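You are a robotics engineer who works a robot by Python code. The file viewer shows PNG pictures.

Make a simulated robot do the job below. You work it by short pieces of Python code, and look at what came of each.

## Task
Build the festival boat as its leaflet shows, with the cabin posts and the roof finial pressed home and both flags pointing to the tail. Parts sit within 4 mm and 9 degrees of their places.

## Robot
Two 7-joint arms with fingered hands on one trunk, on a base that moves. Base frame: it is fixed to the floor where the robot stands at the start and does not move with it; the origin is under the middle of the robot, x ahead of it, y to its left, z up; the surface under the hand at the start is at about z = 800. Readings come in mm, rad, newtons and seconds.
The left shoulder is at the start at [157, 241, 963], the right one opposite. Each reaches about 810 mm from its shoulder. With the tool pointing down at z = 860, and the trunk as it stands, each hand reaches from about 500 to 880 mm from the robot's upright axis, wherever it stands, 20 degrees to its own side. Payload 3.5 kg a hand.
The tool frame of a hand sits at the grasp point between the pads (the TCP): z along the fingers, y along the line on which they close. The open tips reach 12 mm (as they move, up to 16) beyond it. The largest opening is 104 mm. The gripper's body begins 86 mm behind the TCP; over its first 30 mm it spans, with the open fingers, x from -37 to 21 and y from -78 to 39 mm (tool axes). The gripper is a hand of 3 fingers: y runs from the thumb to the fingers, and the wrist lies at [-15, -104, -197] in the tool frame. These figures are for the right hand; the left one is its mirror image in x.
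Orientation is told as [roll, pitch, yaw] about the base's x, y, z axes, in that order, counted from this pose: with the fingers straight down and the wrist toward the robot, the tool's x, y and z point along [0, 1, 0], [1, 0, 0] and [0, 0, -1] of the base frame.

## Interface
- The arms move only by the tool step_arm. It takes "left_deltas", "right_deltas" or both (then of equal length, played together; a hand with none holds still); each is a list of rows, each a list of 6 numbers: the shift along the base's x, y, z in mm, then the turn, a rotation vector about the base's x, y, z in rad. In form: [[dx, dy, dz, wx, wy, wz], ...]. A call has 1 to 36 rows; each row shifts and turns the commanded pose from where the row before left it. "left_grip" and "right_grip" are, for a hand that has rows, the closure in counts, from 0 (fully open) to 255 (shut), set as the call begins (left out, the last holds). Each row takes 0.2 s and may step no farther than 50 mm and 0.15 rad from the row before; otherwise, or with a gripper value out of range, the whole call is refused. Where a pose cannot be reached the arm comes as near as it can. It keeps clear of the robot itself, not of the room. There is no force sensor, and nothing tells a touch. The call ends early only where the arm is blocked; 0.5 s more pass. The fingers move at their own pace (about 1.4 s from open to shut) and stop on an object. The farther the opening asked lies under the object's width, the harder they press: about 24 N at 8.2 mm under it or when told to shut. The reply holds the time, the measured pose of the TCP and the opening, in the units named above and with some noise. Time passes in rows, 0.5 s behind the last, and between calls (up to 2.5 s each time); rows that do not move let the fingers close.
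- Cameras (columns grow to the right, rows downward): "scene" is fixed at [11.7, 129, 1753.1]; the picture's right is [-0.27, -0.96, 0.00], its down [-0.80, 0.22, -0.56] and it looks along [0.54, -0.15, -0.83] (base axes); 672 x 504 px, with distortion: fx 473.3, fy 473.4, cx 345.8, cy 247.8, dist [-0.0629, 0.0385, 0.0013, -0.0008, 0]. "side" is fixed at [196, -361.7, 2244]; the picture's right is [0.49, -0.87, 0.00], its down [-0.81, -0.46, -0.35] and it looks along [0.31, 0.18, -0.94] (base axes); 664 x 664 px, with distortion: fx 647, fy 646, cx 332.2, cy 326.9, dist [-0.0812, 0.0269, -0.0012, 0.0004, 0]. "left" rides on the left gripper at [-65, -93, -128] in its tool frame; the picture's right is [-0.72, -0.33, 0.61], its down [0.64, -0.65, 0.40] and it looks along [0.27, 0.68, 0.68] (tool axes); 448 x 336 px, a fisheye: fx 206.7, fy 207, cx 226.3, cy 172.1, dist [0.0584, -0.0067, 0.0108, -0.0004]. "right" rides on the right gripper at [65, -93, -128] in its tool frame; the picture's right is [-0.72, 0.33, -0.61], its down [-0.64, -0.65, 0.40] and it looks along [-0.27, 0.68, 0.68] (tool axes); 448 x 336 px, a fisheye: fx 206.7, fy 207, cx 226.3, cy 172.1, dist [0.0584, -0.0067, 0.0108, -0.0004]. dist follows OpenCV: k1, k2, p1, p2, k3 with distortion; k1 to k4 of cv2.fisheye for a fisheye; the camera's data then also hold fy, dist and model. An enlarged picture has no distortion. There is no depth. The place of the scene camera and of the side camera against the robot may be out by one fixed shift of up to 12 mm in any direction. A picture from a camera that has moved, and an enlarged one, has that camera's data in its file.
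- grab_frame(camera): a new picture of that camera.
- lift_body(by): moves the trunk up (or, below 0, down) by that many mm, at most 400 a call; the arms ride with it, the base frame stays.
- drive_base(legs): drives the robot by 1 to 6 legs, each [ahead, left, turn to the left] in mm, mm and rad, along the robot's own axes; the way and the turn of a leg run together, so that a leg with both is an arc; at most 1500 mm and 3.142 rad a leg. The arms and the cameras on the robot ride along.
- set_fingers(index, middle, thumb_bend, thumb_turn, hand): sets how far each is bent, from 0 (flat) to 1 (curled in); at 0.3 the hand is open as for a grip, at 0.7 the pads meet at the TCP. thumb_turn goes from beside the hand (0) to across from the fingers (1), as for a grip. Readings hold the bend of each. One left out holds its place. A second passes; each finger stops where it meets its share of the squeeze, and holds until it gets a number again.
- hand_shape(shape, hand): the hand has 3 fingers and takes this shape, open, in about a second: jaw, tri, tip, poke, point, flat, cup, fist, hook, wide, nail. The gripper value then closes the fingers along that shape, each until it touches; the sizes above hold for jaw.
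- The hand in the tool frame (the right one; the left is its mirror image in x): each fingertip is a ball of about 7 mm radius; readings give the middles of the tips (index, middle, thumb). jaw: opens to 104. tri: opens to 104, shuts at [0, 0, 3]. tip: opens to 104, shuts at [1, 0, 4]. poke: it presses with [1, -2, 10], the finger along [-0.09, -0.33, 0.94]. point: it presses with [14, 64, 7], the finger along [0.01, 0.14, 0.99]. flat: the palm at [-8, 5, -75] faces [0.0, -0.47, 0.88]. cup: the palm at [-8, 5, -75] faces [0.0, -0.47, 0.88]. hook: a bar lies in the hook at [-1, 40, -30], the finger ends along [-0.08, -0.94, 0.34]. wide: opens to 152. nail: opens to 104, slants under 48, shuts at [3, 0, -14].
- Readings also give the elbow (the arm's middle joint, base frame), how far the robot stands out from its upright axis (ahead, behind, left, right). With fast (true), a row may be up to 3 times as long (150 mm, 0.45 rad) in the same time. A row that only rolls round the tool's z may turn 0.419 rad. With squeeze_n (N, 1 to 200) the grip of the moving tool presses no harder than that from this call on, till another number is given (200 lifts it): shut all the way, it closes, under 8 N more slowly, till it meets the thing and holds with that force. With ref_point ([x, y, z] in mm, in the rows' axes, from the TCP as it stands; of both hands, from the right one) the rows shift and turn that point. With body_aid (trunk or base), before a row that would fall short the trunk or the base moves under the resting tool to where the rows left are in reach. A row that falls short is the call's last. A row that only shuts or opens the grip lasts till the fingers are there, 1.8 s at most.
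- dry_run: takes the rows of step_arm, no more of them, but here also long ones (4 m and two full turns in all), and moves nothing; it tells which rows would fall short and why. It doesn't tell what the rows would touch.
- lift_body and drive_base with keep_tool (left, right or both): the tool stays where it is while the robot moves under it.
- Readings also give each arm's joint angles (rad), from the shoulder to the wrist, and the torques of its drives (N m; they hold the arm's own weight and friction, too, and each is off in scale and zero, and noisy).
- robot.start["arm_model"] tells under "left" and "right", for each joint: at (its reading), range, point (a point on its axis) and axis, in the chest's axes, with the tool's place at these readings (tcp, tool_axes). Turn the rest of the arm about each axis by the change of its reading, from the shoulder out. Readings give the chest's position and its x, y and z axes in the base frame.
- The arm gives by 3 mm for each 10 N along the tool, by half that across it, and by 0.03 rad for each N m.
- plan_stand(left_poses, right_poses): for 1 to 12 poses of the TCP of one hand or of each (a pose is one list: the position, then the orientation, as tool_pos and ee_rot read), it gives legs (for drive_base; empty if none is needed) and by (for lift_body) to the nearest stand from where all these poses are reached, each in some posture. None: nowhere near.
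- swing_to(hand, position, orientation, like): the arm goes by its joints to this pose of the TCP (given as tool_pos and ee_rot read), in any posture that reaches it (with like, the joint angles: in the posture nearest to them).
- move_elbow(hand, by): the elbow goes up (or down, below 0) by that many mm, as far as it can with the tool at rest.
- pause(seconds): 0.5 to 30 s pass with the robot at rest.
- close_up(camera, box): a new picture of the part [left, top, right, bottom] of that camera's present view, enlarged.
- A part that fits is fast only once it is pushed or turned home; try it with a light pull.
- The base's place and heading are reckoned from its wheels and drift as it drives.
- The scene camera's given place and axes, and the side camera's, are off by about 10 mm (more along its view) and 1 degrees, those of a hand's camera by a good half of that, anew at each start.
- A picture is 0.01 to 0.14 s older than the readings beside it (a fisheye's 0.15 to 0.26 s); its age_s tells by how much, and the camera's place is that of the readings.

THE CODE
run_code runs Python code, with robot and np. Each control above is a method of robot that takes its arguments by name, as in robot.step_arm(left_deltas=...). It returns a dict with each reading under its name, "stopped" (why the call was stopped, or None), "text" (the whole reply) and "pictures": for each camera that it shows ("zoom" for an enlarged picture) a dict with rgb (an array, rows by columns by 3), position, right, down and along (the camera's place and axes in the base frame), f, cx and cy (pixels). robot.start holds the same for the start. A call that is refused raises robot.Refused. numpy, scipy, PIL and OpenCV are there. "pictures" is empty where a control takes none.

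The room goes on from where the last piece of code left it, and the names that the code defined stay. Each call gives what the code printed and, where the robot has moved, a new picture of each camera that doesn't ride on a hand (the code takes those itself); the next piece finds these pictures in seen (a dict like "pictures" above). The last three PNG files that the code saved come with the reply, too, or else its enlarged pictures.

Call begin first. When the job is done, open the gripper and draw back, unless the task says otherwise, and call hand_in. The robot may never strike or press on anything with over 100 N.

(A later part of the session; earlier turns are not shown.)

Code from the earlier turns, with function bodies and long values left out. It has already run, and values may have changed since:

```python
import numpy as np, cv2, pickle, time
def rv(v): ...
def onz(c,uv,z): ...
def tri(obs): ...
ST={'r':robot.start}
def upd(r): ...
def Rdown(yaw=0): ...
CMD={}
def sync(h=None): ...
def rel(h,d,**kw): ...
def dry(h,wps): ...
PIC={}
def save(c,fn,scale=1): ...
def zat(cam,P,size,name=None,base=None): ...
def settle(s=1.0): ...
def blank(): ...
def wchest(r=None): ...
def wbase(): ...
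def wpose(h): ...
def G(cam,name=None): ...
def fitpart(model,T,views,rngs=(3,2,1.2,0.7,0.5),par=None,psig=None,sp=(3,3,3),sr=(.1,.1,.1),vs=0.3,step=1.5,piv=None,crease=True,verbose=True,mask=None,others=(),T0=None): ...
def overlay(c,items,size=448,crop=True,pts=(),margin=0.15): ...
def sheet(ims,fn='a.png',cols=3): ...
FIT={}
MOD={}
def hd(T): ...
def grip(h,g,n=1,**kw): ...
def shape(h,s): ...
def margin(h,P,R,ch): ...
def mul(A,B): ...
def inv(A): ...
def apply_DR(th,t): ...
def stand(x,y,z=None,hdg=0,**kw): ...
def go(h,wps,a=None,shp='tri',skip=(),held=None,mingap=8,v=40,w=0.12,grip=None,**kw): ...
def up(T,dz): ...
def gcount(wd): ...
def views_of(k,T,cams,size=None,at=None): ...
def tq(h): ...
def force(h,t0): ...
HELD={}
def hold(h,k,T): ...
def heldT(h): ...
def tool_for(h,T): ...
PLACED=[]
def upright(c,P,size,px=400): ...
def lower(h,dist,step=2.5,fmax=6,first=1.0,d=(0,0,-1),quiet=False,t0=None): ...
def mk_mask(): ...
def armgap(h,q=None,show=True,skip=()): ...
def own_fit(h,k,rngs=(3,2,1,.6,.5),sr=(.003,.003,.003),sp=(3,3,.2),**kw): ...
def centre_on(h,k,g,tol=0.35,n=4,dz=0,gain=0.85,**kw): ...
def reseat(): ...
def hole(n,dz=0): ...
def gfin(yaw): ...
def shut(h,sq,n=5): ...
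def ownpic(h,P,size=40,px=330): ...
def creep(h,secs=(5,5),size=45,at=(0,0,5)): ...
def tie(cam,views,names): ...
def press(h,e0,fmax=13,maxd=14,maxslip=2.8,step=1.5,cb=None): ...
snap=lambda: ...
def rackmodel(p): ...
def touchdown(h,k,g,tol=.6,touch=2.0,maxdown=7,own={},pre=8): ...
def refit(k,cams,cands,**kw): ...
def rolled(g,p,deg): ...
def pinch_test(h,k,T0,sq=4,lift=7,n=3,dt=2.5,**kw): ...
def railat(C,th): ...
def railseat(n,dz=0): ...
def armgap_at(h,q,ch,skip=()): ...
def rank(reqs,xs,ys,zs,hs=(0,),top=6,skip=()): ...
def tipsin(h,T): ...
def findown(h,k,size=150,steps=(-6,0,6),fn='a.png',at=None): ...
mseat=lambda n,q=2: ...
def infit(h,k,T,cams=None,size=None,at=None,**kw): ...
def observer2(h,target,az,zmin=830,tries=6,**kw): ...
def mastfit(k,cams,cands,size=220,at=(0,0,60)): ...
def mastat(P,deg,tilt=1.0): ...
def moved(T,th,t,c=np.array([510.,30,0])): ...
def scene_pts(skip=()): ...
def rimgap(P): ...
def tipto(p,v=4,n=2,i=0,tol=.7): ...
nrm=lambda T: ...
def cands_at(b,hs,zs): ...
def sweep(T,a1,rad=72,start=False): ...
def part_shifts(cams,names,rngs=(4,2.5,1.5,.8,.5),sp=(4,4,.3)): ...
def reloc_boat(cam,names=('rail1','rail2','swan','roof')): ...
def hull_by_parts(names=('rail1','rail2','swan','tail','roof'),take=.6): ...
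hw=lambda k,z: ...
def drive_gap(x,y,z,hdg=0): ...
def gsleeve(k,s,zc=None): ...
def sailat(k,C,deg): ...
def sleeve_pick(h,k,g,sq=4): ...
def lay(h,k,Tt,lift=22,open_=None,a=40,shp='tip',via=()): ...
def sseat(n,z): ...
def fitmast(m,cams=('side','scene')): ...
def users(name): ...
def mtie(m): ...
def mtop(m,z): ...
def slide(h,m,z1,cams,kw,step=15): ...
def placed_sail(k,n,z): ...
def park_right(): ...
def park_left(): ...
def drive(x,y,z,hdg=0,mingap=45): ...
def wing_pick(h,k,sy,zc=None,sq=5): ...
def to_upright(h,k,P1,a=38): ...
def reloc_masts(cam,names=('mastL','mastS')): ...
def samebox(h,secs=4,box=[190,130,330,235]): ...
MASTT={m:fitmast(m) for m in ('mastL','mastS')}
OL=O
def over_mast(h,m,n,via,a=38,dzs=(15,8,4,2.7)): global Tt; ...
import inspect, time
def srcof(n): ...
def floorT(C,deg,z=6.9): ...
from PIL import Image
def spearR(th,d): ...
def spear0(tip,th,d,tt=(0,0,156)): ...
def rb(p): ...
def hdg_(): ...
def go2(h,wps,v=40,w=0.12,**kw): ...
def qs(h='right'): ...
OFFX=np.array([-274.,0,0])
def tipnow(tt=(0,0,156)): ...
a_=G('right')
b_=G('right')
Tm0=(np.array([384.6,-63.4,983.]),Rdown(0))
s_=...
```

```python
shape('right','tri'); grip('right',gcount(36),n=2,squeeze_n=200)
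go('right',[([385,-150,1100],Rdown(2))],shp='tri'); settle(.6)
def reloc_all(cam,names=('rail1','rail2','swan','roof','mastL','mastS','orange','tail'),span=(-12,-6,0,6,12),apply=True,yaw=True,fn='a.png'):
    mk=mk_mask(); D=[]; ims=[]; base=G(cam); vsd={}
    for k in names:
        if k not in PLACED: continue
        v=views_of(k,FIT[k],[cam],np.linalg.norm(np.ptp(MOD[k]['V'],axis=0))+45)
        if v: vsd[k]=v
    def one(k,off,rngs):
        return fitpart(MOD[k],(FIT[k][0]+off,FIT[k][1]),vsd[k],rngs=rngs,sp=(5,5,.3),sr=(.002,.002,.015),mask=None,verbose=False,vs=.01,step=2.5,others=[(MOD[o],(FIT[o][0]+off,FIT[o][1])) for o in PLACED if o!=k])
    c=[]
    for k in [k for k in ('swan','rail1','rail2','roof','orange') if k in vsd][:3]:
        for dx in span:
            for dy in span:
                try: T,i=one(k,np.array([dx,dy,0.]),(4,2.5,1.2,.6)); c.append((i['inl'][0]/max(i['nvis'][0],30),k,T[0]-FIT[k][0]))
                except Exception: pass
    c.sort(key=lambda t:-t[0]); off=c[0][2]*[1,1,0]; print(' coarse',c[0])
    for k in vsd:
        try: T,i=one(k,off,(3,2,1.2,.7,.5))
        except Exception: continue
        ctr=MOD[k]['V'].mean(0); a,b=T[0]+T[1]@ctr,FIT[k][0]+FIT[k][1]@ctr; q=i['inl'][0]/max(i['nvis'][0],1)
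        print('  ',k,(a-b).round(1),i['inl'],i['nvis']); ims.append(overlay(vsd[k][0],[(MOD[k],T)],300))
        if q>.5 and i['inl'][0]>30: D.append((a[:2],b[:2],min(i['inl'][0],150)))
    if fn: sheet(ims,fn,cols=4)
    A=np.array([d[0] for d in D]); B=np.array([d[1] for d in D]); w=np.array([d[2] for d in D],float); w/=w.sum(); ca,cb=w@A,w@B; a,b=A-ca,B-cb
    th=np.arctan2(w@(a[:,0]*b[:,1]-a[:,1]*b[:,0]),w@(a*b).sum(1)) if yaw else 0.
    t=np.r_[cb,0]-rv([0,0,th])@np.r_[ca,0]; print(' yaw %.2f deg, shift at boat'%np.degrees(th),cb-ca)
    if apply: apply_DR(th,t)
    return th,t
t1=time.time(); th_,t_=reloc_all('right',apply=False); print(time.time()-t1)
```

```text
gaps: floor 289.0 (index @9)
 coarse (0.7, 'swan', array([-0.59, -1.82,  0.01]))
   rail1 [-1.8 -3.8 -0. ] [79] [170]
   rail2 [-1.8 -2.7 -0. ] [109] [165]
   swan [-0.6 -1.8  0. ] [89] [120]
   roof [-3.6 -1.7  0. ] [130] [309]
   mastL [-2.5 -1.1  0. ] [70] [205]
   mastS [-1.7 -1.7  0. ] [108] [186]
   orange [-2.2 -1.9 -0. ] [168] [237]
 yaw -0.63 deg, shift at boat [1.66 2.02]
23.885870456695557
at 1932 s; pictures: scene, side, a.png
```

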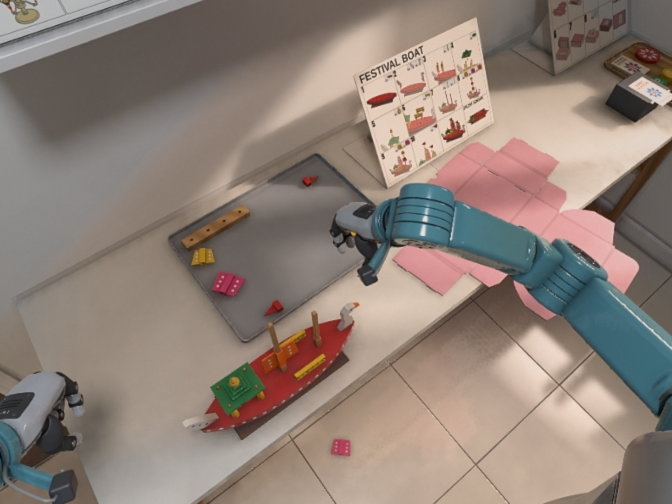

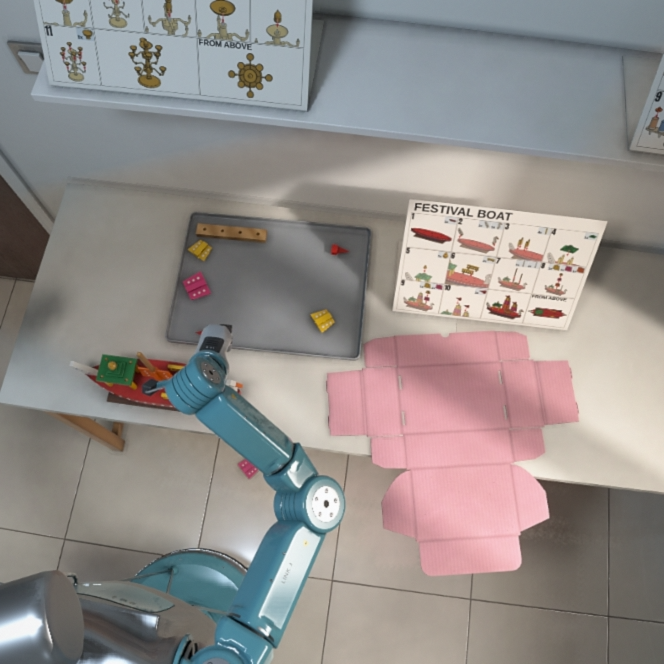

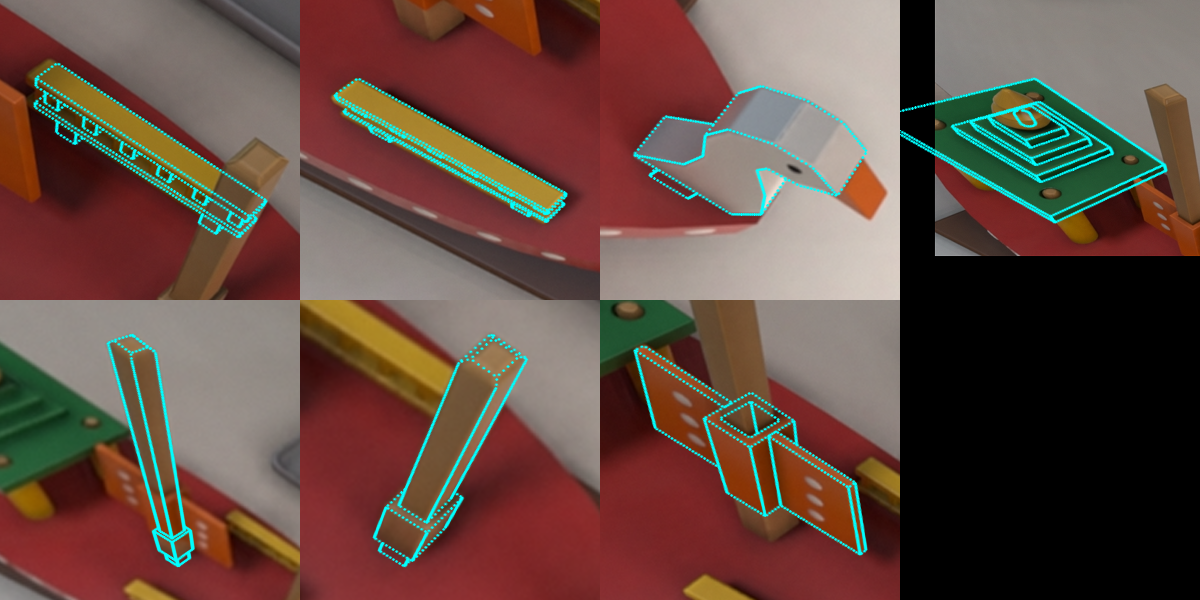

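```python
apply_DR(th_*.5, np.array([381.5,0,0])+[1.7,1.9,0]-rv([0,0,th_*.5])@np.array([381.5,0,0]))
MASTT['mastS']=fitmast('mastS') if False else MASTT['mastS']
print(MASTT['mastS'][0],MASTT['mastS'][1].round(3),FIT['mastS'][0])
Mt=MASTT['mastS']; yawm=np.degrees(np.arctan2(Mt[1][1,0],Mt[1][0,0])); yawm=(yawm+45)%90-45; print(yawm)
Rg=Rdown(yawm); Pg=Mt[0]+Mt[1][:,2]*(142.7-12)+[0,0,3.5]
GM=mul(inv(Mt),(Pg,Rg)); print(GM)
go('right',[up((Pg,Rg),45)],shp='tri',v=25); settle(.7)
FIT['mastS']=Mt
T_=own_fit('right','mastS',size=150,at=(0,0,90)); print(T_[0]-Mt[0])
go('right',[up((Pg+(T_[0]-Mt[0])*[1,1,0],Rg),0)],shp='tri',skip=('mastS',),v=10); settle(.7)
e_=centre_on('right','mastS',GM,size=150,at=(0,0,90))
vs_=[zat(c_,Pg,70) for c_ in ('right','left','scene')]
sheet([overlay(v_,[(MOD['mastS'],Mt)],420,crop=False) for v_ in vs_ if v_ is not None]); print(tipsin('right',Mt))
```

```text
[384.64 -63.28 850.26] [[-1.    0.09 -0.  ]
 [-0.09 -1.    0.  ]
 [-0.    0.    1.  ]] [384.66 -63.45 850.07]
5.100705578866041
(array([ -0. ,   0. , 134.2]), array([[-0., -1.,  0.],
       [-1., -0., -0.],
       [ 0., -0., -1.]]))
 gaps: mastS 32.2 (thumb @5), mastL 64.6 (index @5), orange 86.2 (index @5)
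[-0.85 -0.09  0.01]
 gaps: orange 51.1 (index @2), mastL 60.3 (palm @2), swan 80.2 (middle @2)
  centre [-0.19  0.35 -0.87] tool axes [ 0.37 -0.15  0.87]
  centre [-0.28  0.31  0.3 ] tool axes [ 0.34 -0.25 -0.29]
  centre [ 0.48 -0.19 -0.01] tool axes [-0.23  0.46  0.01]
  centre [-0.47  0.27  0.63] tool axes [ 0.31 -0.45 -0.63]
  centre [-0.48  0.29  0.67] tool axes [ 0.34 -0.46 -0.67]
[array([-24.62,  -8.46, 129.65]), array([-23.78,   9.95, 129.88]), array([ 26.25,   1.19, 130.78])]
at 1941 s; pictures: scene, side, a.png
```

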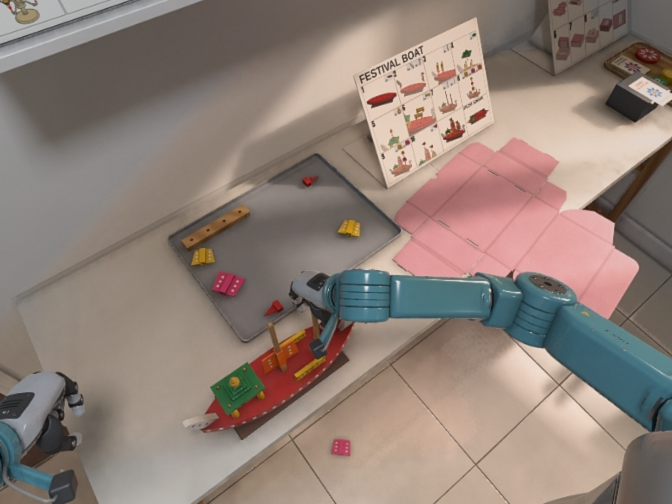

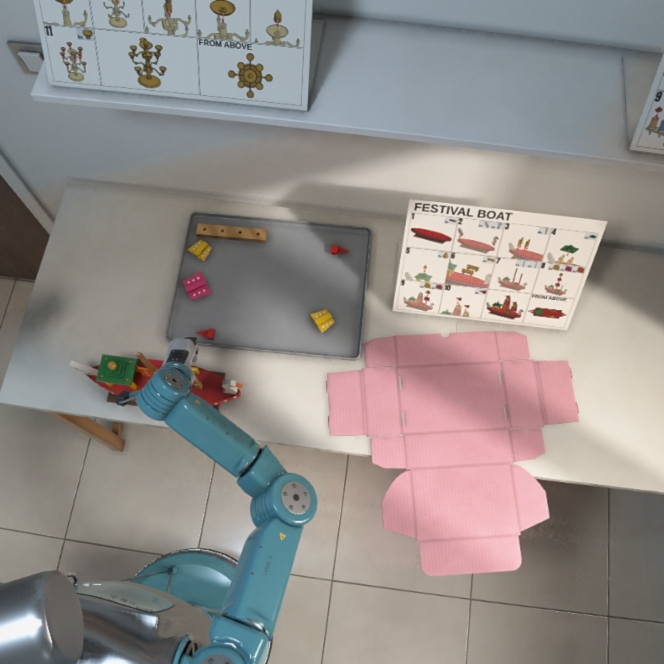

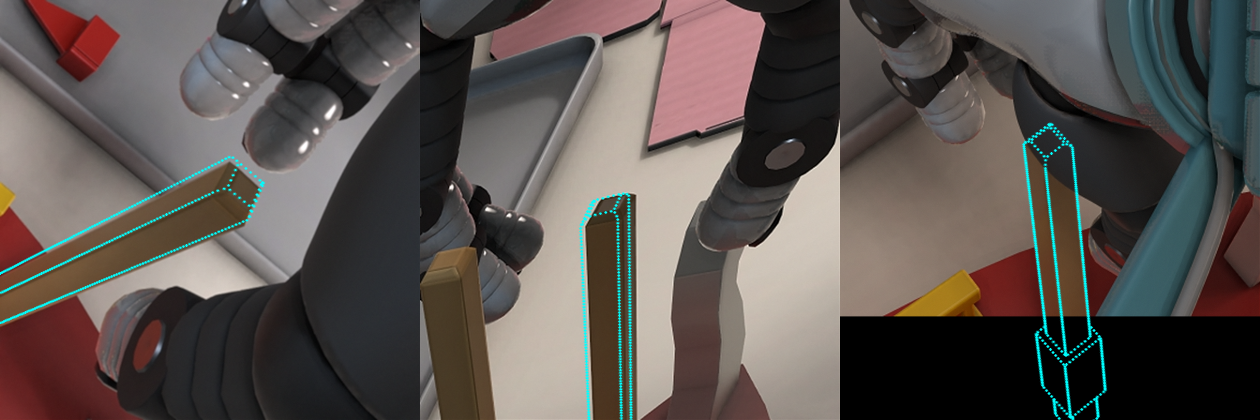

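```python
def ft(h='right'): return np.array(ST['r'][h+'_fingertips']).round(1).tolist(), ST['r'][h+'_gripper_width']
t0_=tq('right')
shut('right',6); print(ft(), force('right',t0_))
for sq_ in (12,20):
    grip('right',255,n=3,squeeze_n=sq_)
    for i_ in range(3): settle(.7); print(sq_,ft(), force('right',t0_).round(1))
T_,im_=infit('right','mastS',Mt,cams=['right','left'],size=170,at=(0,0,75),sp=(1,1,.3),sr=(.02,.02,.05))
vs_=[zat(c_,Pg,50) for c_ in ('right','left')]
sheet([Image.fromarray(v_['rgb']).resize((400,400)) for v_ in vs_]+[Image.fromarray(im_[:,:400])])
print(mul(inv(wpose('right')),T_))
```

```text
([[7.7, 2.0, 2.7], [-9.0, 8.5, 4.1], [-0.6, -7.8, 2.8]], 0.4) [-0.39  0.02  0.12]
12 ([[8.9, 0.0, 3.4], [-9.0, 8.5, 4.1], [0.1, -7.2, 3.5]], 0.4) [ 0.1 -0.3  0.1]
12 ([[8.9, 0.0, 3.4], [-9.0, 8.5, 4.1], [0.1, -7.2, 3.5]], 0.4) [-0.1 -0.2  0.1]
12 ([[8.1, -1.6, 3.1], [-9.0, 8.5, 4.1], [0.1, -7.2, 3.5]], 0.4) [-0.  -0.3  0. ]
20 ([[6.3, -4.7, 1.0], [-10.5, 0.3, 0.6], [-2.0, -1.4, 0.9]], 0.4) [-2.4 -0.1  1.2]
20 ([[7.0, -6.0, 0.7], [-10.5, 0.3, 0.6], [-2.0, -1.4, 0.9]], 0.4) [-2.5 -0.2  0.8]
20 ([[7.0, -6.0, 0.7], [-10.5, 0.3, 0.6], [-2.0, -1.4, 0.9]], 0.4) [-2.3 -0.1  0.6]
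 P [385.29 -63.49 850.55] x [-1.   -0.08  0.05] tips in part [ 14.87  -6.3  132.7 ] [  8.29  11.09 132.94] [ 10.11   2.62 132.64] ['139/296', '201/308'] 0.4
(array([ -0.9 ,   2.21, 133.9 ]), array([[ 0.02, -1.  ,  0.01],
       [-1.  , -0.02,  0.05],
       [-0.05, -0.01, -1.  ]]))
at 1950 s; pictures: scene, side, a.png
```

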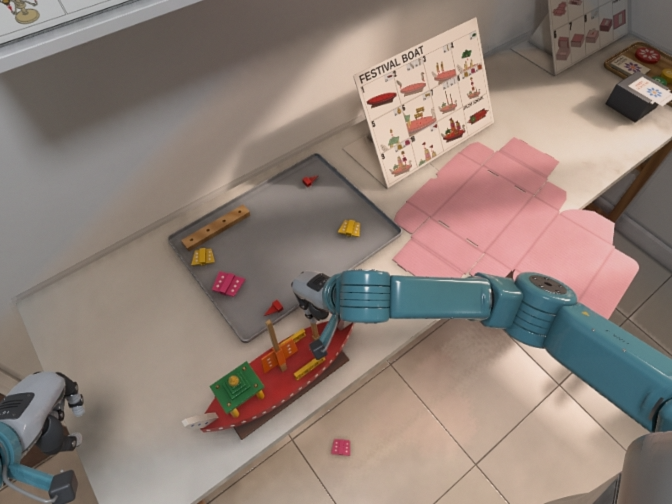

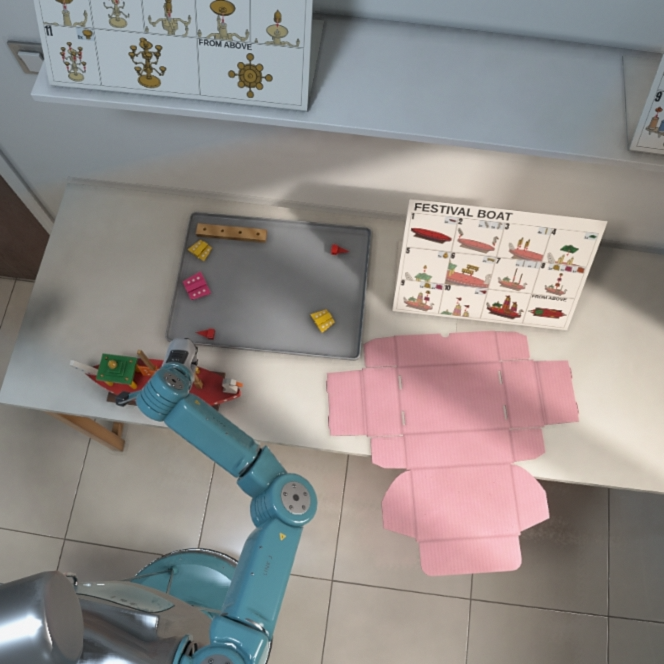

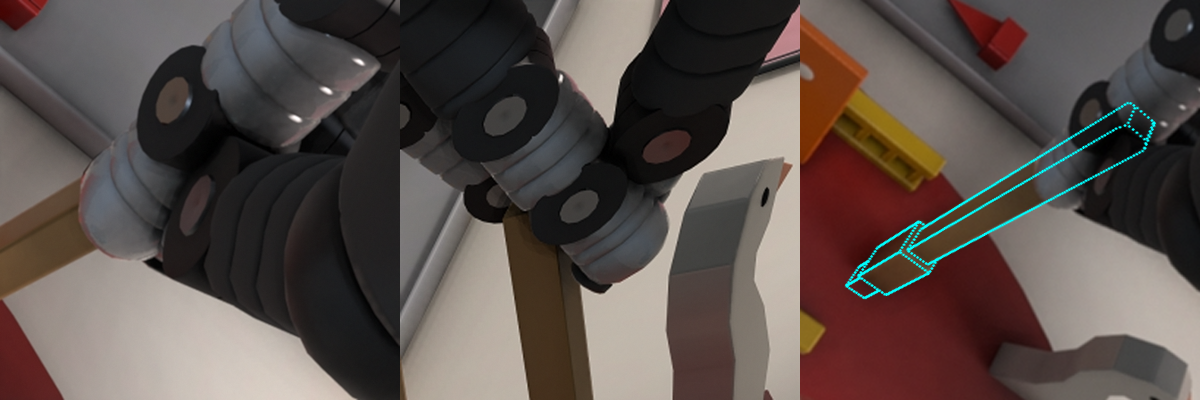

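```python
grip('right',gcount(34),n=4); settle(.5); print(ft())
rel('right',[0,0,60],v=15); shape('right','tip'); grip('right',gcount(30),n=3)
go('right',[([385,-150,1100],Rg)],shp='tip'); settle(.6)
hull_by_parts()
MASTT['mastS']=fitmast('mastS'); MASTT['mastL']=fitmast('mastL')
blank()
```

```text
([[7.8, 25.2, 4.1], [-8.8, 25.0, 4.0], [0.2, -25.3, 3.4]], 36.1)
 gaps: mastS 44.9 (index @0), mastL 72.5 (index @0), floor 234.5 (index @0)
   rail1 [2.03 0.18 0.01] 122/268
   rail2 [ 2.03 -0.31  0.03] 267/426
   swan [1.96 0.21 0.08] 183/303
   tail [ 1.18  0.06 -0.02] 219/284
   roof [2.57 0.26 0.41] 762/1188
 hull by parts [1.96 0.08] 0.09 deg rms 0.46
  taken
  mastS foot [-0.09  0.05 -0.06] top [-0.15  0.11 -0.06] ang [-0.02 -0.03  4.21] [0, 293] [0, 334]
  mastL foot [-0.38 -0.17 -0.03] top [-0.06  0.19 -0.03] ang [-0.1   0.09  0.37] [167, 221] [289, 298]
at 1958 s; pictures: scene, side, z.png
```

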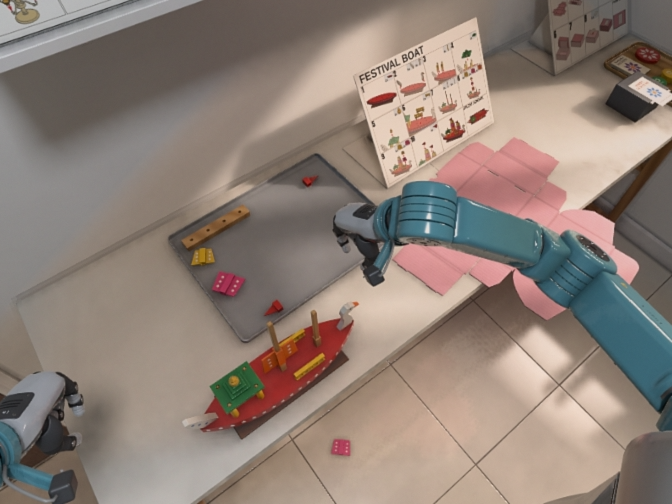

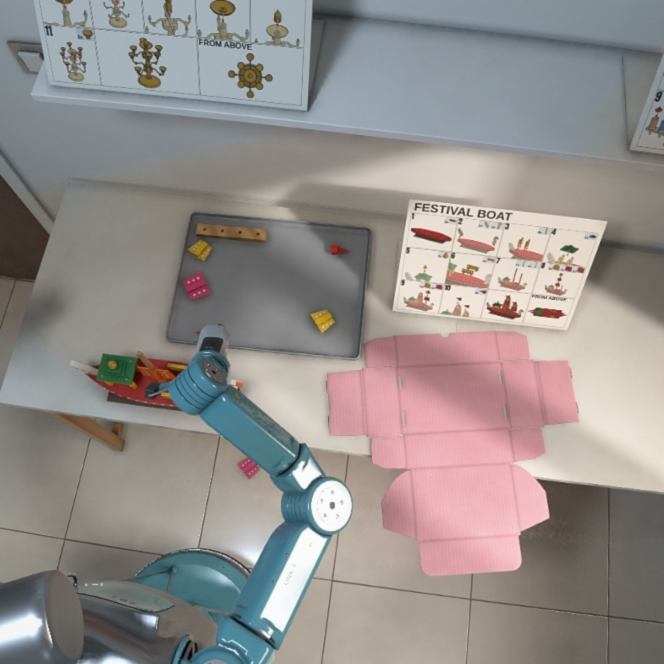

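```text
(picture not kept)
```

```python
Mt=MASTT['mastS']; yawm=np.degrees(np.arctan2(Mt[1][1,0],Mt[1][0,0])); yawm=(yawm+45)%90-45; print(yawm)
yawm=4.0; Mt=(Mt[0],rv([0,0,np.radians(180+yawm)])); FIT['mastS']=Mt
Rg=Rdown(yawm); Pg=Mt[0]+[0,0,142.7-12.5+3.5]-Rg[:,0]*0.6
GM=mul(inv(Mt),(Pg,Rg))
go('right',[up((Pg,Rg),45)],shp='tip',v=25); settle(.7)
T_=own_fit('right','mastS',size=150,at=(0,0,90)); print(T_[0]-Mt[0])
go('right',[(Pg+(T_[0]-Mt[0])*[1,1,0],Rg)],shp='tip',skip=('mastS',),v=10); grip('right',gcount(18),n=2); settle(.7)
e_=centre_on('right','mastS',GM,size=150,at=(0,0,90),tol=.45,n=3)
T_=own_fit('right','mastS',size=150,at=(0,0,90)); print(tipsin('right',T_))
t0_=tq('right')
shut('right',5); print(ft(), force('right',t0_))
T_,im_=infit('right','mastS',T_,cams=['right'],size=170,at=(0,0,75),sp=(1,1,.3),sr=(.01,.01,.05))
vs_=[zat(c_,Pg,50) for c_ in ('right','left')]
sheet([Image.fromarray(v_['rgb']).resize((400,400)) for v_ in vs_]+[Image.fromarray(im_[:,:400])])
```

```text
6.455611727667417
 gaps: mastS 30.3 (index @5), mastL 73.0 (index @5), orange 89.4 (index @5)
[-1.29 -0.63 -0.02]
 gaps: orange 57.1 (index @2), mastL 61.6 (palm @2), swan 83.6 (thumb @2)
  centre [-2.11 -0.67  0.18] tool axes [-0.52 -2.15 -0.18]
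  centre [-0.17  0.55  0.57] tool axes [ 0.57 -0.13 -0.57]
  centre [-0.63 -0.28 -0.06] tool axes [-0.23 -0.65  0.06]
  centre [ 0.29 -1.15 -0.13] tool axes [-1.16  0.21  0.12]
[array([-15.61,   0.14, 130.24]), array([  4.26,   8.31, 180.37]), array([ 19.29,  -0.13, 131.09])]
([[1.5, 8.0, 5.1], [-8.6, -2.8, -56.4], [-0.4, -9.6, 4.1]], 0.5) [ 0.2   0.2  -0.07]
 P [385.57 -63.05 850.03] x [-0.99 -0.17 -0.  ] tips in part [ -8.46  -1.1  128.74] [  9.24  -0.94 129.75] ['194/287'] 0.5
at 1969 s; pictures: scene, side, a.png
```

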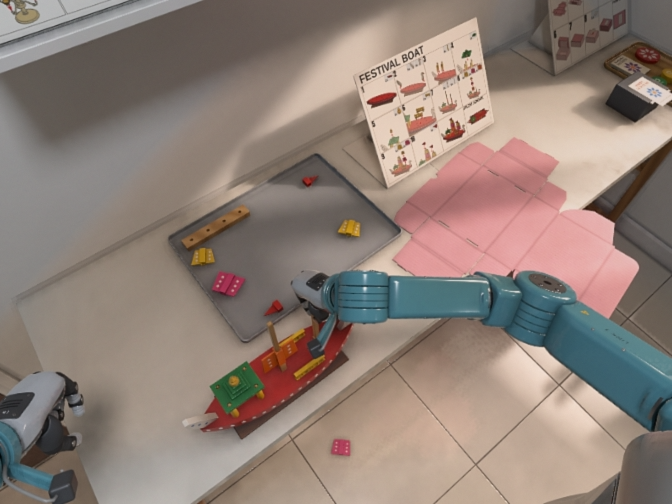

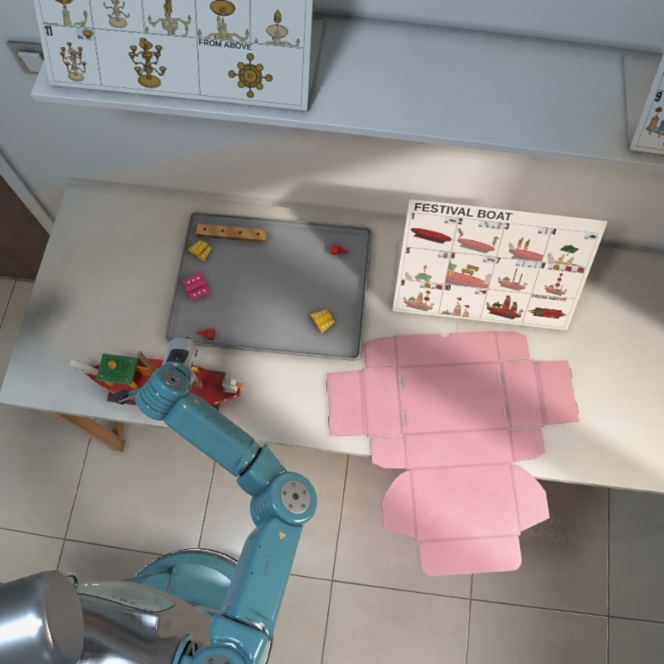

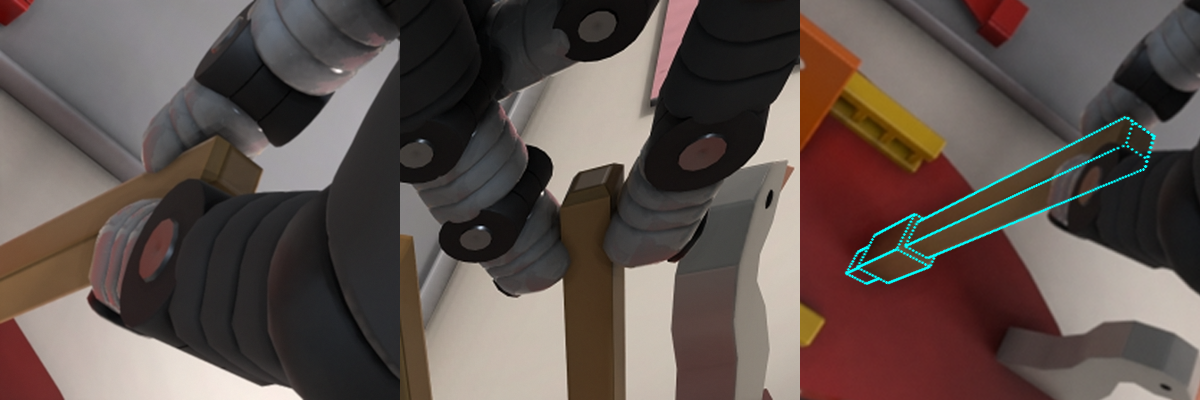

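```python
grip('right',255,n=3,squeeze_n=10)
for i_ in range(4): settle(1.0); print(ft(), force('right',t0_).round(1))
T_,im_=infit('right','mastS',T_,cams=['right'],size=170,at=(0,0,75),sp=(1,1,.3),sr=(.01,.01,.05))
hold('right','mastS',T_); MASTS_SEAT=(T_[0].copy(),T_[1].copy()); PULL0=CMD['right']
ok_,d_=lower('right',25,step=3,fmax=5,d=(0,0,1))
if ok_:
    PLACED.remove('mastS'); rel('right',[0,0,12],v=6); settle(.6)
    T_,im_=infit('right','mastS',heldT('right'),cams=['right','left','scene'],size=190,at=(0,0,60),sp=(2,2,1),sr=(.02,.02,.05)); hold('right','mastS',T_)
    print(HELD['right'][1][0],HELD['right'][1][1].round(3)); Image.fromarray(im_).save('a.png')
```

```text
([[0.8, 8.0, 3.6], [-8.7, -2.9, -58.5], [-0.4, -9.6, 4.1]], 1.2) [ 0.   0.2 -0.1]
([[0.8, 8.0, 3.6], [-8.7, -2.9, -58.5], [-0.4, -9.6, 4.1]], 1.2) [ 0.3  0.3 -0.5]
([[0.8, 8.0, 3.6], [-8.7, -2.9, -58.5], [0.9, -9.4, 3.2]], 1.2) [ 0.1  0.2 -0.1]
([[0.8, 8.0, 3.6], [-8.7, -2.9, -58.5], [0.9, -9.4, 3.2]], 1.2) [ 0.1  0.3 -0.1]
 P [385.38 -63.16 850.05] x [-0.99 -0.15 -0.  ] tips in part [ -8.58  -0.25 130.19] [  8.75  -1.78 130.6 ] ['186/288'] 1.2
 lower 4.0:[-0.1, -0.2, -0.3] 7.0:[0.7, 0.6, -0.9] 10.0:[0.5, 0.7, -1.0] 13.0:[0.4, 0.0, -0.6] 16.0:[0.3, 0.0, -0.4] 19.0:[0.6, 0.1, -0.8] 22.0:[0.3, 0.4, -0.8] 25.0:[0.1, -0.1, -0.4]
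 moved [ 0.12 -1.84 24.27] cmd 25.0 F [-0.24 -0.07  0.03]
 P [382.91 -64.22 888.35] x [-0.99 -0.1   0.02] tips in part [ -9.16  -0.56 129.55] [  9.24  -0.93 129.13] ['178/332', '256/359', '98/334'] 1.1
[ -0.76  -4.1  132.9 ] [[-0.03 -1.    0.01]
 [-1.    0.03  0.02]
 [-0.02 -0.01 -1.  ]]
at 1982 s; pictures: scene, side, a.png
```

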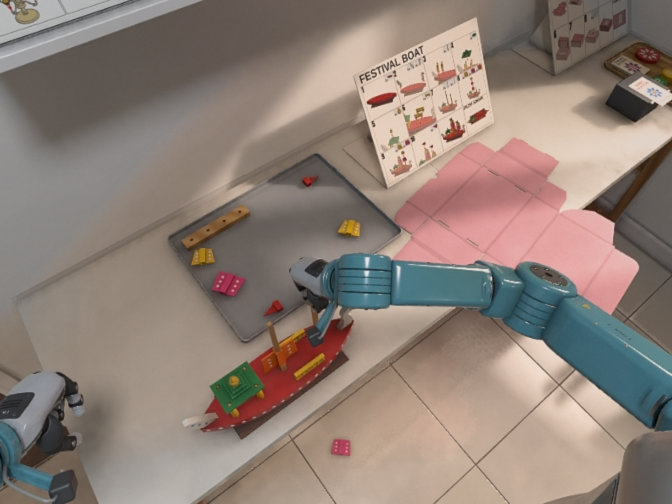

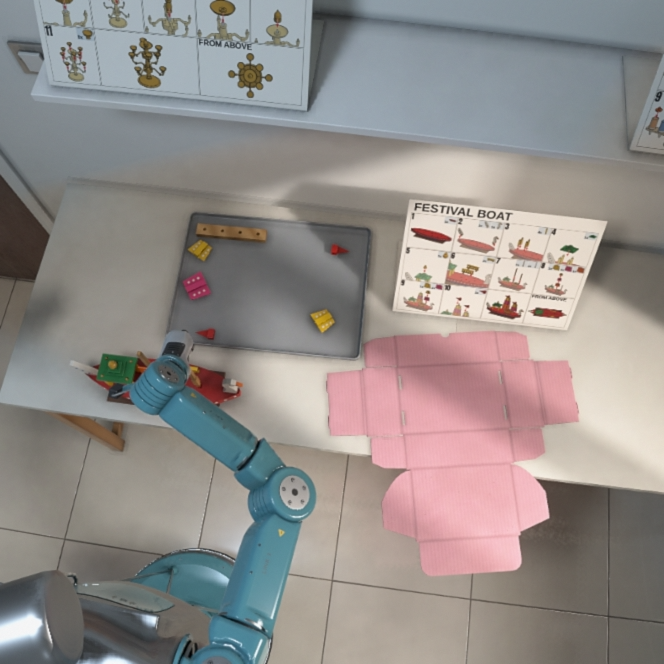

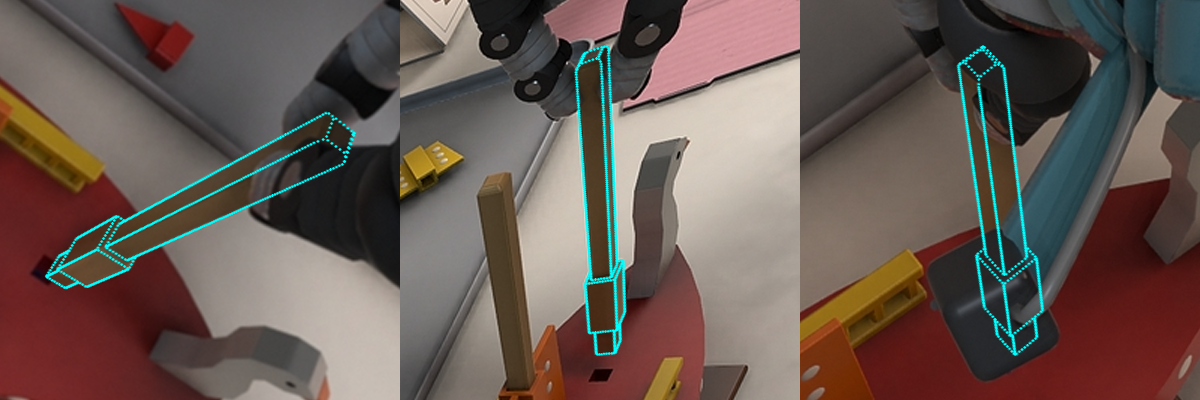

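```python
def mfit(cams=('right',),h='right',k='mastS',upd_=True,pic=False,sr=.02):
    T=heldT(h); vs=views_of(k,T,list(cams),200,(0,0,60))
    T2,info=fitpart(MOD[k],T,vs,rngs=(4,2.5,1.2,.7,.5),sp=(.25,.25,.25),sr=(sr,sr,sr),piv=(0,0,129.5),mask=mk_mask(),verbose=False,vs=[.01]+[.6]*(len(vs)-1))
    if upd_: hold(h,k,T2)
    Tl=mul(inv(wpose(h)),T2); print('  t %.0f tip in tool'%ST['r']['time_s'],(Tl[0]-20*Tl[1][:,2]).round(1),'top',(Tl[0]+142.7*Tl[1][:,2]).round(1),'roll %.1f'%np.degrees(np.arctan2(Tl[1][1,1],-Tl[1][0,1])),info['inl'],info['nvis'],ft(h)[0][::2])
    if pic: sheet([overlay(v,[(MOD[k],(T2[0]+s,T2[1]))],450) for v,s in zip(vs,info['sh'])])
    return T2
P_,R_=CMD['right']
go('right',[(P_+[0,0,45],R_),([520,-130,1060],Rdown(30)),([580,-150,1000],Rdown(75))],shp='tip',held=HELD['right'],v=25,w=.08); settle(.6); mfit()
T45=([580,-150,950],spearR(45,-105)); print(margin('right',T45[0],T45[1],wchest()))
go('right',[T45],shp='tip',held=HELD['right'],v=20,w=.08); settle(.6); armgap('right')
for i_ in range(5): mfit(pic=(i_==4)); settle(10)
```

```text
right hand would fall short: row 3 (row 3: the arm is stretched; short by 78.0 mm and 0.716 rad; no clear posture reaches the last pose from here; it does with the base 200.0 mm ahead and 0.0 to the left; with body_aid the robot looks for a place from which the rows are in reach)
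right fingertips at the last pose, as now bent (base frame): [[594.0, 98.0, 996.0], [605.0, 88.0, 1058.0], [598.0, 80.0, 997.0]]
Traceback (most recent call last):
  File "code252", line 10, in <module>
    go('right',[(P_+[0,0,45],R_),([520,-130,1060],Rdown(30)),([580,-150,1000],Rdown(75))],shp='tip',held=HELD['right'],v=25,w=.08); settle(.6); mfit()
    ~~^^^^^^^^^^^^^^^^^^^^^^^^^^^^^^^^^^^^^^^^^^^^^^^^^^^^^^^^^^^^^^^^^^^^^^^^^^^^^^^^^^^^^^^^^^^^^^^^^^^^^^^^^^^^^^^^^^^^^^^^^^^^
RuntimeError: not in reach
at 1982 s; pictures: scene, side
```

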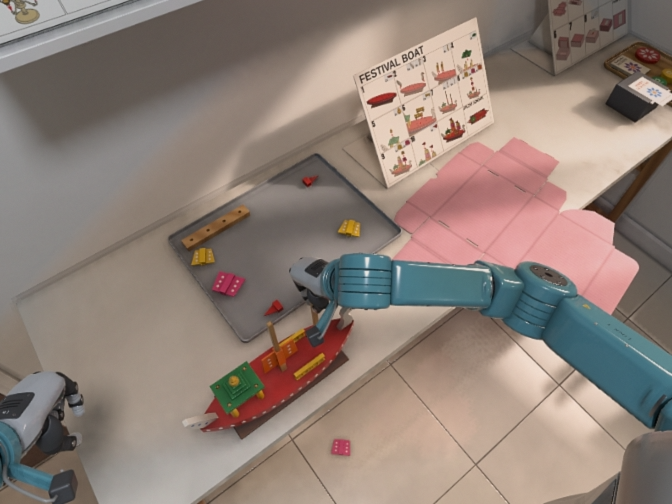

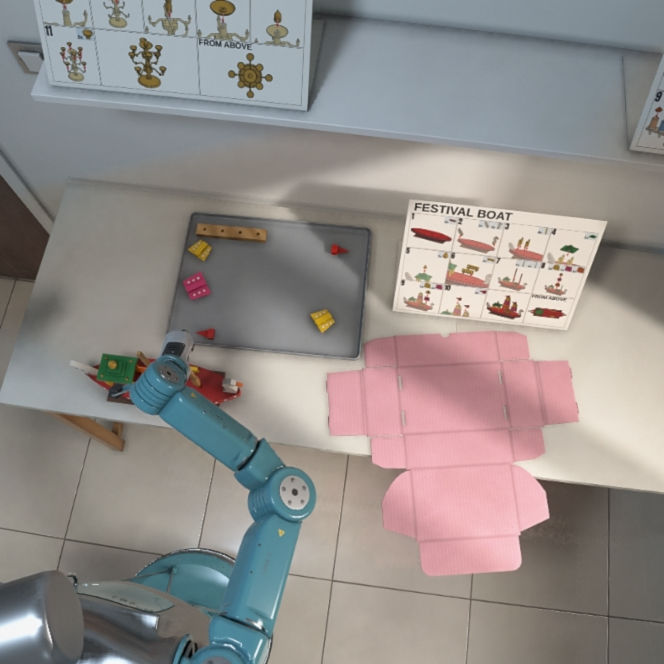

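```python
go('right',[(P_+[0,0,50],R_),([450,-130,1080],Rdown(30))],shp='tip',held=HELD['right'],v=20,w=.08); settle(.6); mfit()
go('left',[([380,380,1180],Rdown(-25))],shp='tip')
drive(-60,-50,1225)
T45=(np.array([570,-130,950.]),spearR(45,-105)); print(margin('right',T45[0],T45[1],wchest()))
go('right',[([570,-130,1020],Rdown(75)),T45],shp='tip',held=HELD['right'],v=20,w=.08); settle(.6); armgap('right')
for i_ in range(5): mfit(pic=(i_==4)); settle(10)
```

```text
gaps: hull 18.3 (part @0), rail2 21.9 (part @0), swan 28.8 (part @4)
  t 1985 tip in tool [ -0.3  -4.  152.9] top [ 0.3 -0.7 -9.8] roll 2.6 [194] [334] [[0.8, 8.0, 3.6], [0.7, -10.4, 3.1]]
 gaps: floor 320.3 (index @0)
 drive gaps [(169, 'shelf'), (46, 'swan')]
 base [-58.27 -52.65   0.01] chest z 1223.0
-9
right hand would fall short: row 2 (row 2: the arm is stretched; short by 45.0 mm and 0.506 rad; no clear posture reaches the last pose from here; it does with the base 100.0 mm ahead and 0.0 to the left and the trunk moved by -150.0; it does with the tool turned by [0.401, -0.209, 0.262] rad about the base axes; with body_aid the robot looks for a place from which the rows are in reach)
right fingertips at the last pose, as now bent (base frame): [[578.0, 107.0, 941.0], [583.0, 144.0, 993.0], [580.0, 95.0, 955.0]]
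Traceback (most recent call last):
  File "code253", line 6, in <module>
    go('right',[([570,-130,1020],Rdown(75)),T45],shp='tip',held=HELD['right'],v=20,w=.08); settle(.6); armgap('right')
    ~~^^^^^^^^^^^^^^^^^^^^^^^^^^^^^^^^^^^^^^^^^^^^^^^^^^^^^^^^^^^^^^^^^^^^^^^^^^^^^^^^^^^
RuntimeError: not in reach
at 1988 s; pictures: scene, side, 9664_zoom.png
```

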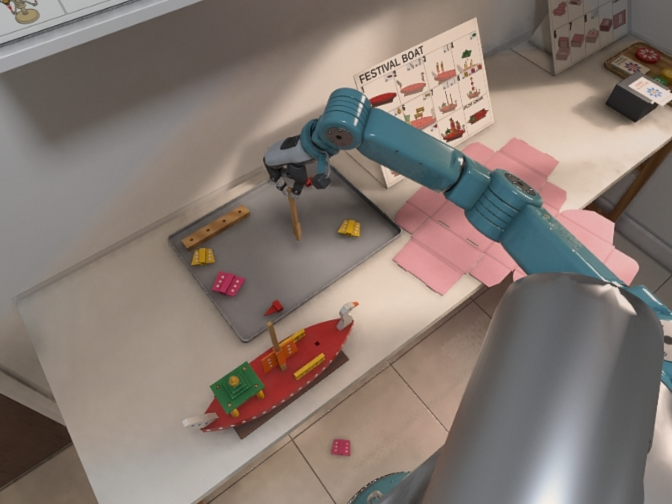

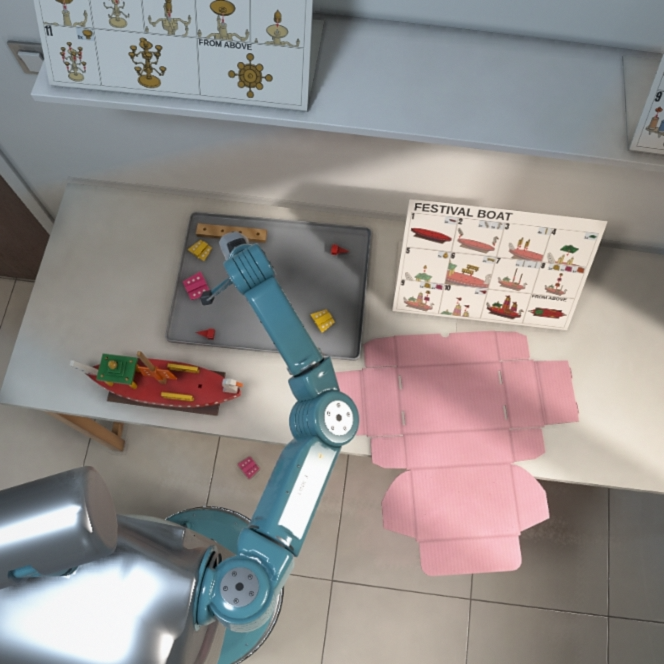

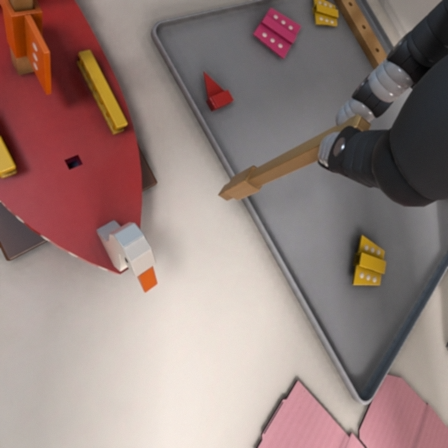

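```python
ch_=wchest(); out_=[]
for x_ in (500,520,540):
    for y_ in (-130,-180,-230):
        for d_ in (-60,-80,-100,60,30):
            R_=spearR(45,d_); m_=margin('right',[x_,y_,965],R_,ch_); out_.append((round(m_,2),x_,y_,d_))
out_.sort(reverse=True); print(out_[:12])
```

```text
[(np.float64(0.76), 540, -230, 60), (np.float64(0.76), 520, -130, 60), (np.float64(0.76), 500, -130, 60), (np.float64(0.75), 540, -180, 30), (np.float64(0.75), 520, -180, 30), (np.float64(0.75), 520, -230, 60), (np.float64(0.75), 520, -230, 30), (np.float64(0.75), 500, -230, 30), (np.float64(0.74), 540, -130, 60), (np.float64(0.74), 540, -230, 30), (np.float64(0.74), 500, -180, 60), (np.float64(0.74), 500, -180, 30)]
at 1988 s; pictures: none, as the robot has not moved
```

```python
print([o for o in out_ if o[3]<0][:8])
cand_=[o for o in out_ if o[3]<0][0]
T45=(np.array([cand_[1],cand_[2],965.]),spearR(45,cand_[3]))
wp_=[([cand_[1]+20,cand_[2],1030],Rdown(75)),([cand_[1]+10,cand_[2],1000],spearR(70,cand_[3])),T45]
print(dry('right',wp_)[:300])
```

```text
[(np.float64(0.62), 540, -230, -60), (np.float64(0.61), 520, -230, -60), (np.float64(0.61), 500, -230, -60), (np.float64(0.61), 500, -230, -80), (np.float64(0.6), 520, -230, -80), (np.float64(0.6), 500, -180, -60), (np.float64(0.57), 500, -230, -100), (np.float64(0.55), 520, -180, -60)]
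every row is in reach
right fingertips at the last pose, as now bent (base frame): [[588.0, 2.0, 956.0], [565.0, 31.0, 1008.0], [597.0, -6.0, 970.0]]
at 1988 s; pictures: scene, side
```

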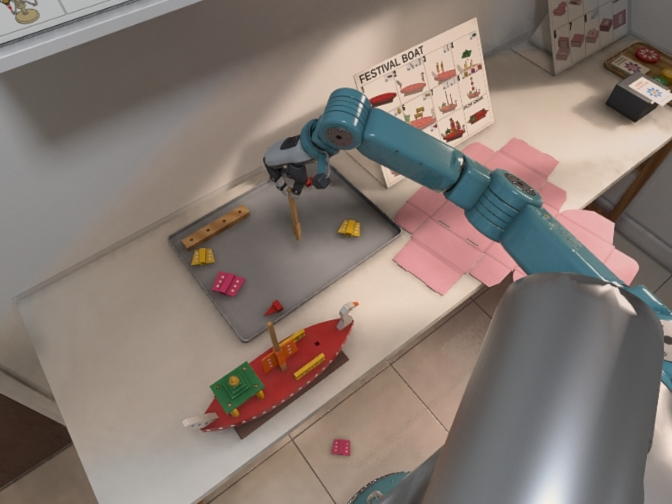

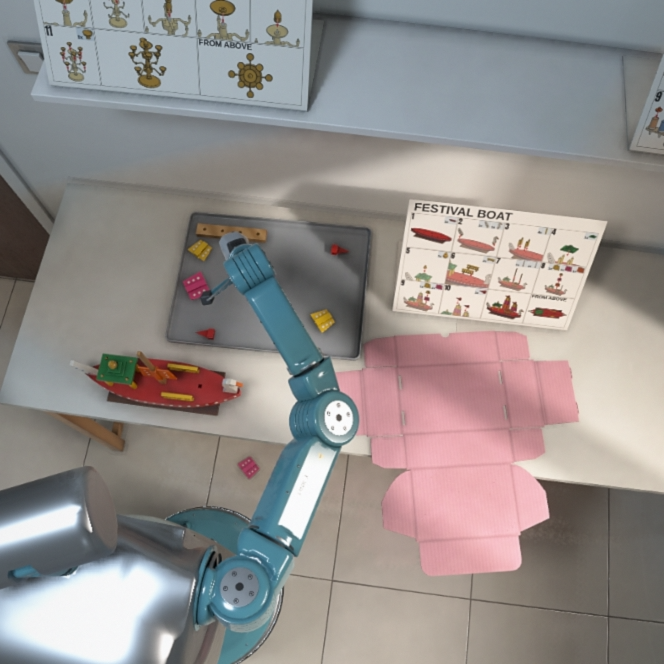

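```python
go('right',wp_,shp='tip',held=HELD['right'],v=20,w=.08); settle(.6); armgap('right')
for i_ in range(5):
    mfit(pic=(i_==4),sr=.04)
    if i_<4: settle(10)
```

```text
gaps: y2 36.0 (part @17), floor 49.9 (part @17), rim 70.1 (part @12)
 arm right shelf 182, mastL 215, swan 218
  t 1995 tip in tool [  0.   -3.9 152.9] top [ 0.3 -0.7 -9.7] roll 1.0 [208] [333] [[0.8, 8.0, 3.6], [0.7, -10.4, 3.1]]
  t 2005 tip in tool [  0.1  -3.7 153. ] top [ 0.3 -0.7 -9.7] roll 0.6 [201] [333] [[0.8, 8.0, 3.6], [0.7, -10.4, 3.1]]
  t 2015 tip in tool [ -0.4  -3.8 152.9] top [ 0.2 -0.8 -9.7] roll 1.5 [205] [333] [[0.8, 8.0, 3.6], [0.1, -9.7, 3.0]]
  t 2025 tip in tool [ -0.4  -3.7 152.9] top [ 0.1 -0.8 -9.7] roll 0.9 [198] [332] [[0.8, 8.0, 3.6], [0.1, -9.7, 3.0]]
  t 2035 tip in tool [ -0.4  -3.7 153. ] top [ 0.1 -0.8 -9.7] roll 1.3 [188] [333] [[0.8, 8.0, 3.6], [0.1, -9.7, 3.0]]
at 2035 s; pictures: scene, side, a.png
```

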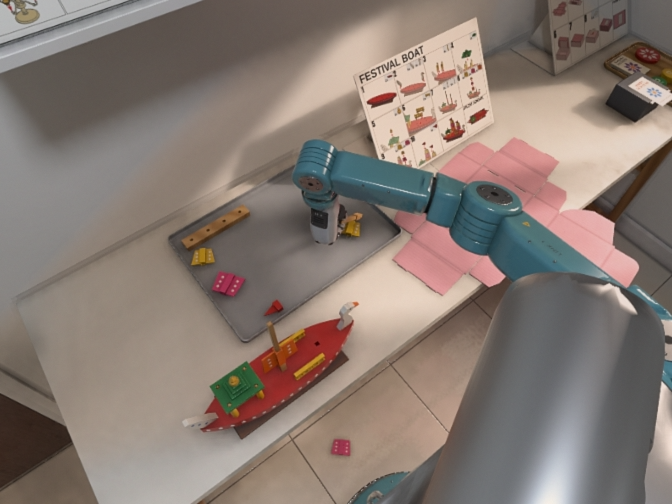

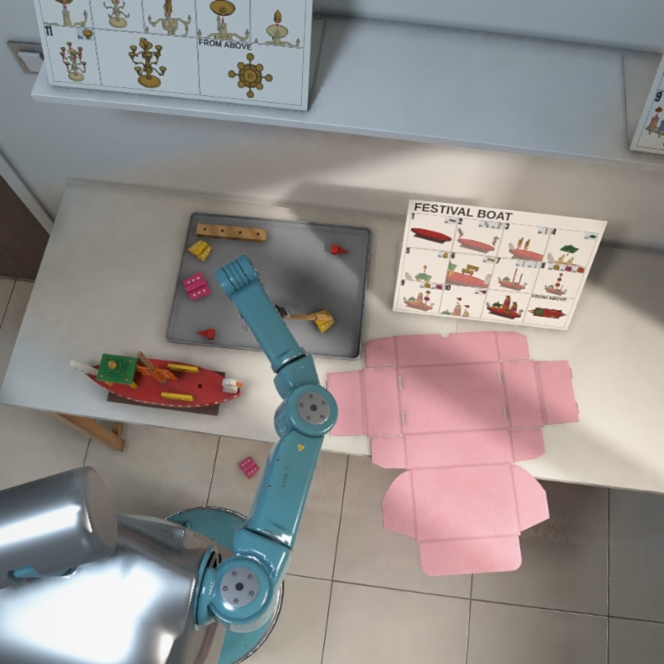

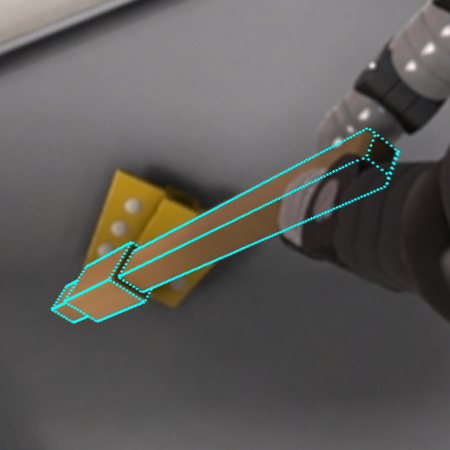

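```python
def mpose(tip,th,d):
    R=spearR(th,d); u,n=R[:,2],-R[:,1]; return np.asarray(tip,float)-20*u, np.c_[n,np.cross(-u,n),-u]
def mtip(h='right'): T=heldT(h); return T[0]-20*T[1][:,2]
def evec(d): return np.array([np.cos(np.radians(d)),np.sin(np.radians(d)),0.])
def sailfit(k,T,size=110,free_z=False,cam='right',vs=None,rngs=(4,2.5,1.5,.8,.5),tilt=.003):
    vs=vs or views_of(k,T,[cam],size,(0,0,15)); T2,info=fitpart(MOD[k],T,vs,rngs=rngs,sp=(4,4,6 if free_z else .05),sr=(tilt,tilt,.08),mask=mk_mask(),verbose=False,vs=.01,step=1.,others=[(MOD['mastS'],heldT('right'))])
    return T2,info,vs
def relm(T):
    d=hd(T); e=evec(d); l=np.array([-e[1],e[0],0]); v=mtip()-T[0]; return np.array([v@e,v@l,v[2]])
def both(k,T,vs,px=520): return overlay(vs[0],[(MOD[k],T),(MOD['mastS'],heldT('right'))],px,crop=False)
Ty=FIT['y2']; d_=hd(Ty); print(Ty[0],d_)
go('right',[tool_for('right',mpose(Ty[0]-22*evec(d_)+[0,0,35],45,d_))],shp='tip',held=HELD['right'],v=20,w=.08); settle(.7); armgap('right'); mfit()
res_=[]
for dx_ in (-6,0,6):
    for dy_ in (-6,0,6):
        try: res_.append(sailfit('y2',(Ty[0]+[dx_,dy_,0],Ty[1]),130))
        except Exception as e: pass
T_,i_,vs_=max(res_,key=lambda t:t[1]['inl'][0]); print(T_[0]-Ty[0],hd(T_),i_['inl'],i_['nvis'])
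T2_,i2_,_=sailfit('y2',T_,free_z=True,vs=vs_); print('free z',T2_[0]-Ty[0],i2_['inl'])
save(both('y2',T_,vs_),'a.png'); Ty1=T_
```

```text
[ 590.44 -289.41  811.45] -49.75627514804698
 gaps: y2 31.2 (part @2), floor 40.2 (part @3), rim 62.7 (part @3)
 arm right mastL 167, swan 198, shelf 221
  t 2036 tip in tool [ -0.5  -3.6 153. ] top [ 0.2 -0.7 -9.7] roll 1.6 [237] [333] [[0.8, 8.0, 3.6], [0.1, -9.7, 3.0]]
[2.28 1.51 0.01] -49.341595145029366 [335] [407]
free z [1.38 2.05 1.58] [324]
at 2036 s; pictures: scene, side, a.png
```

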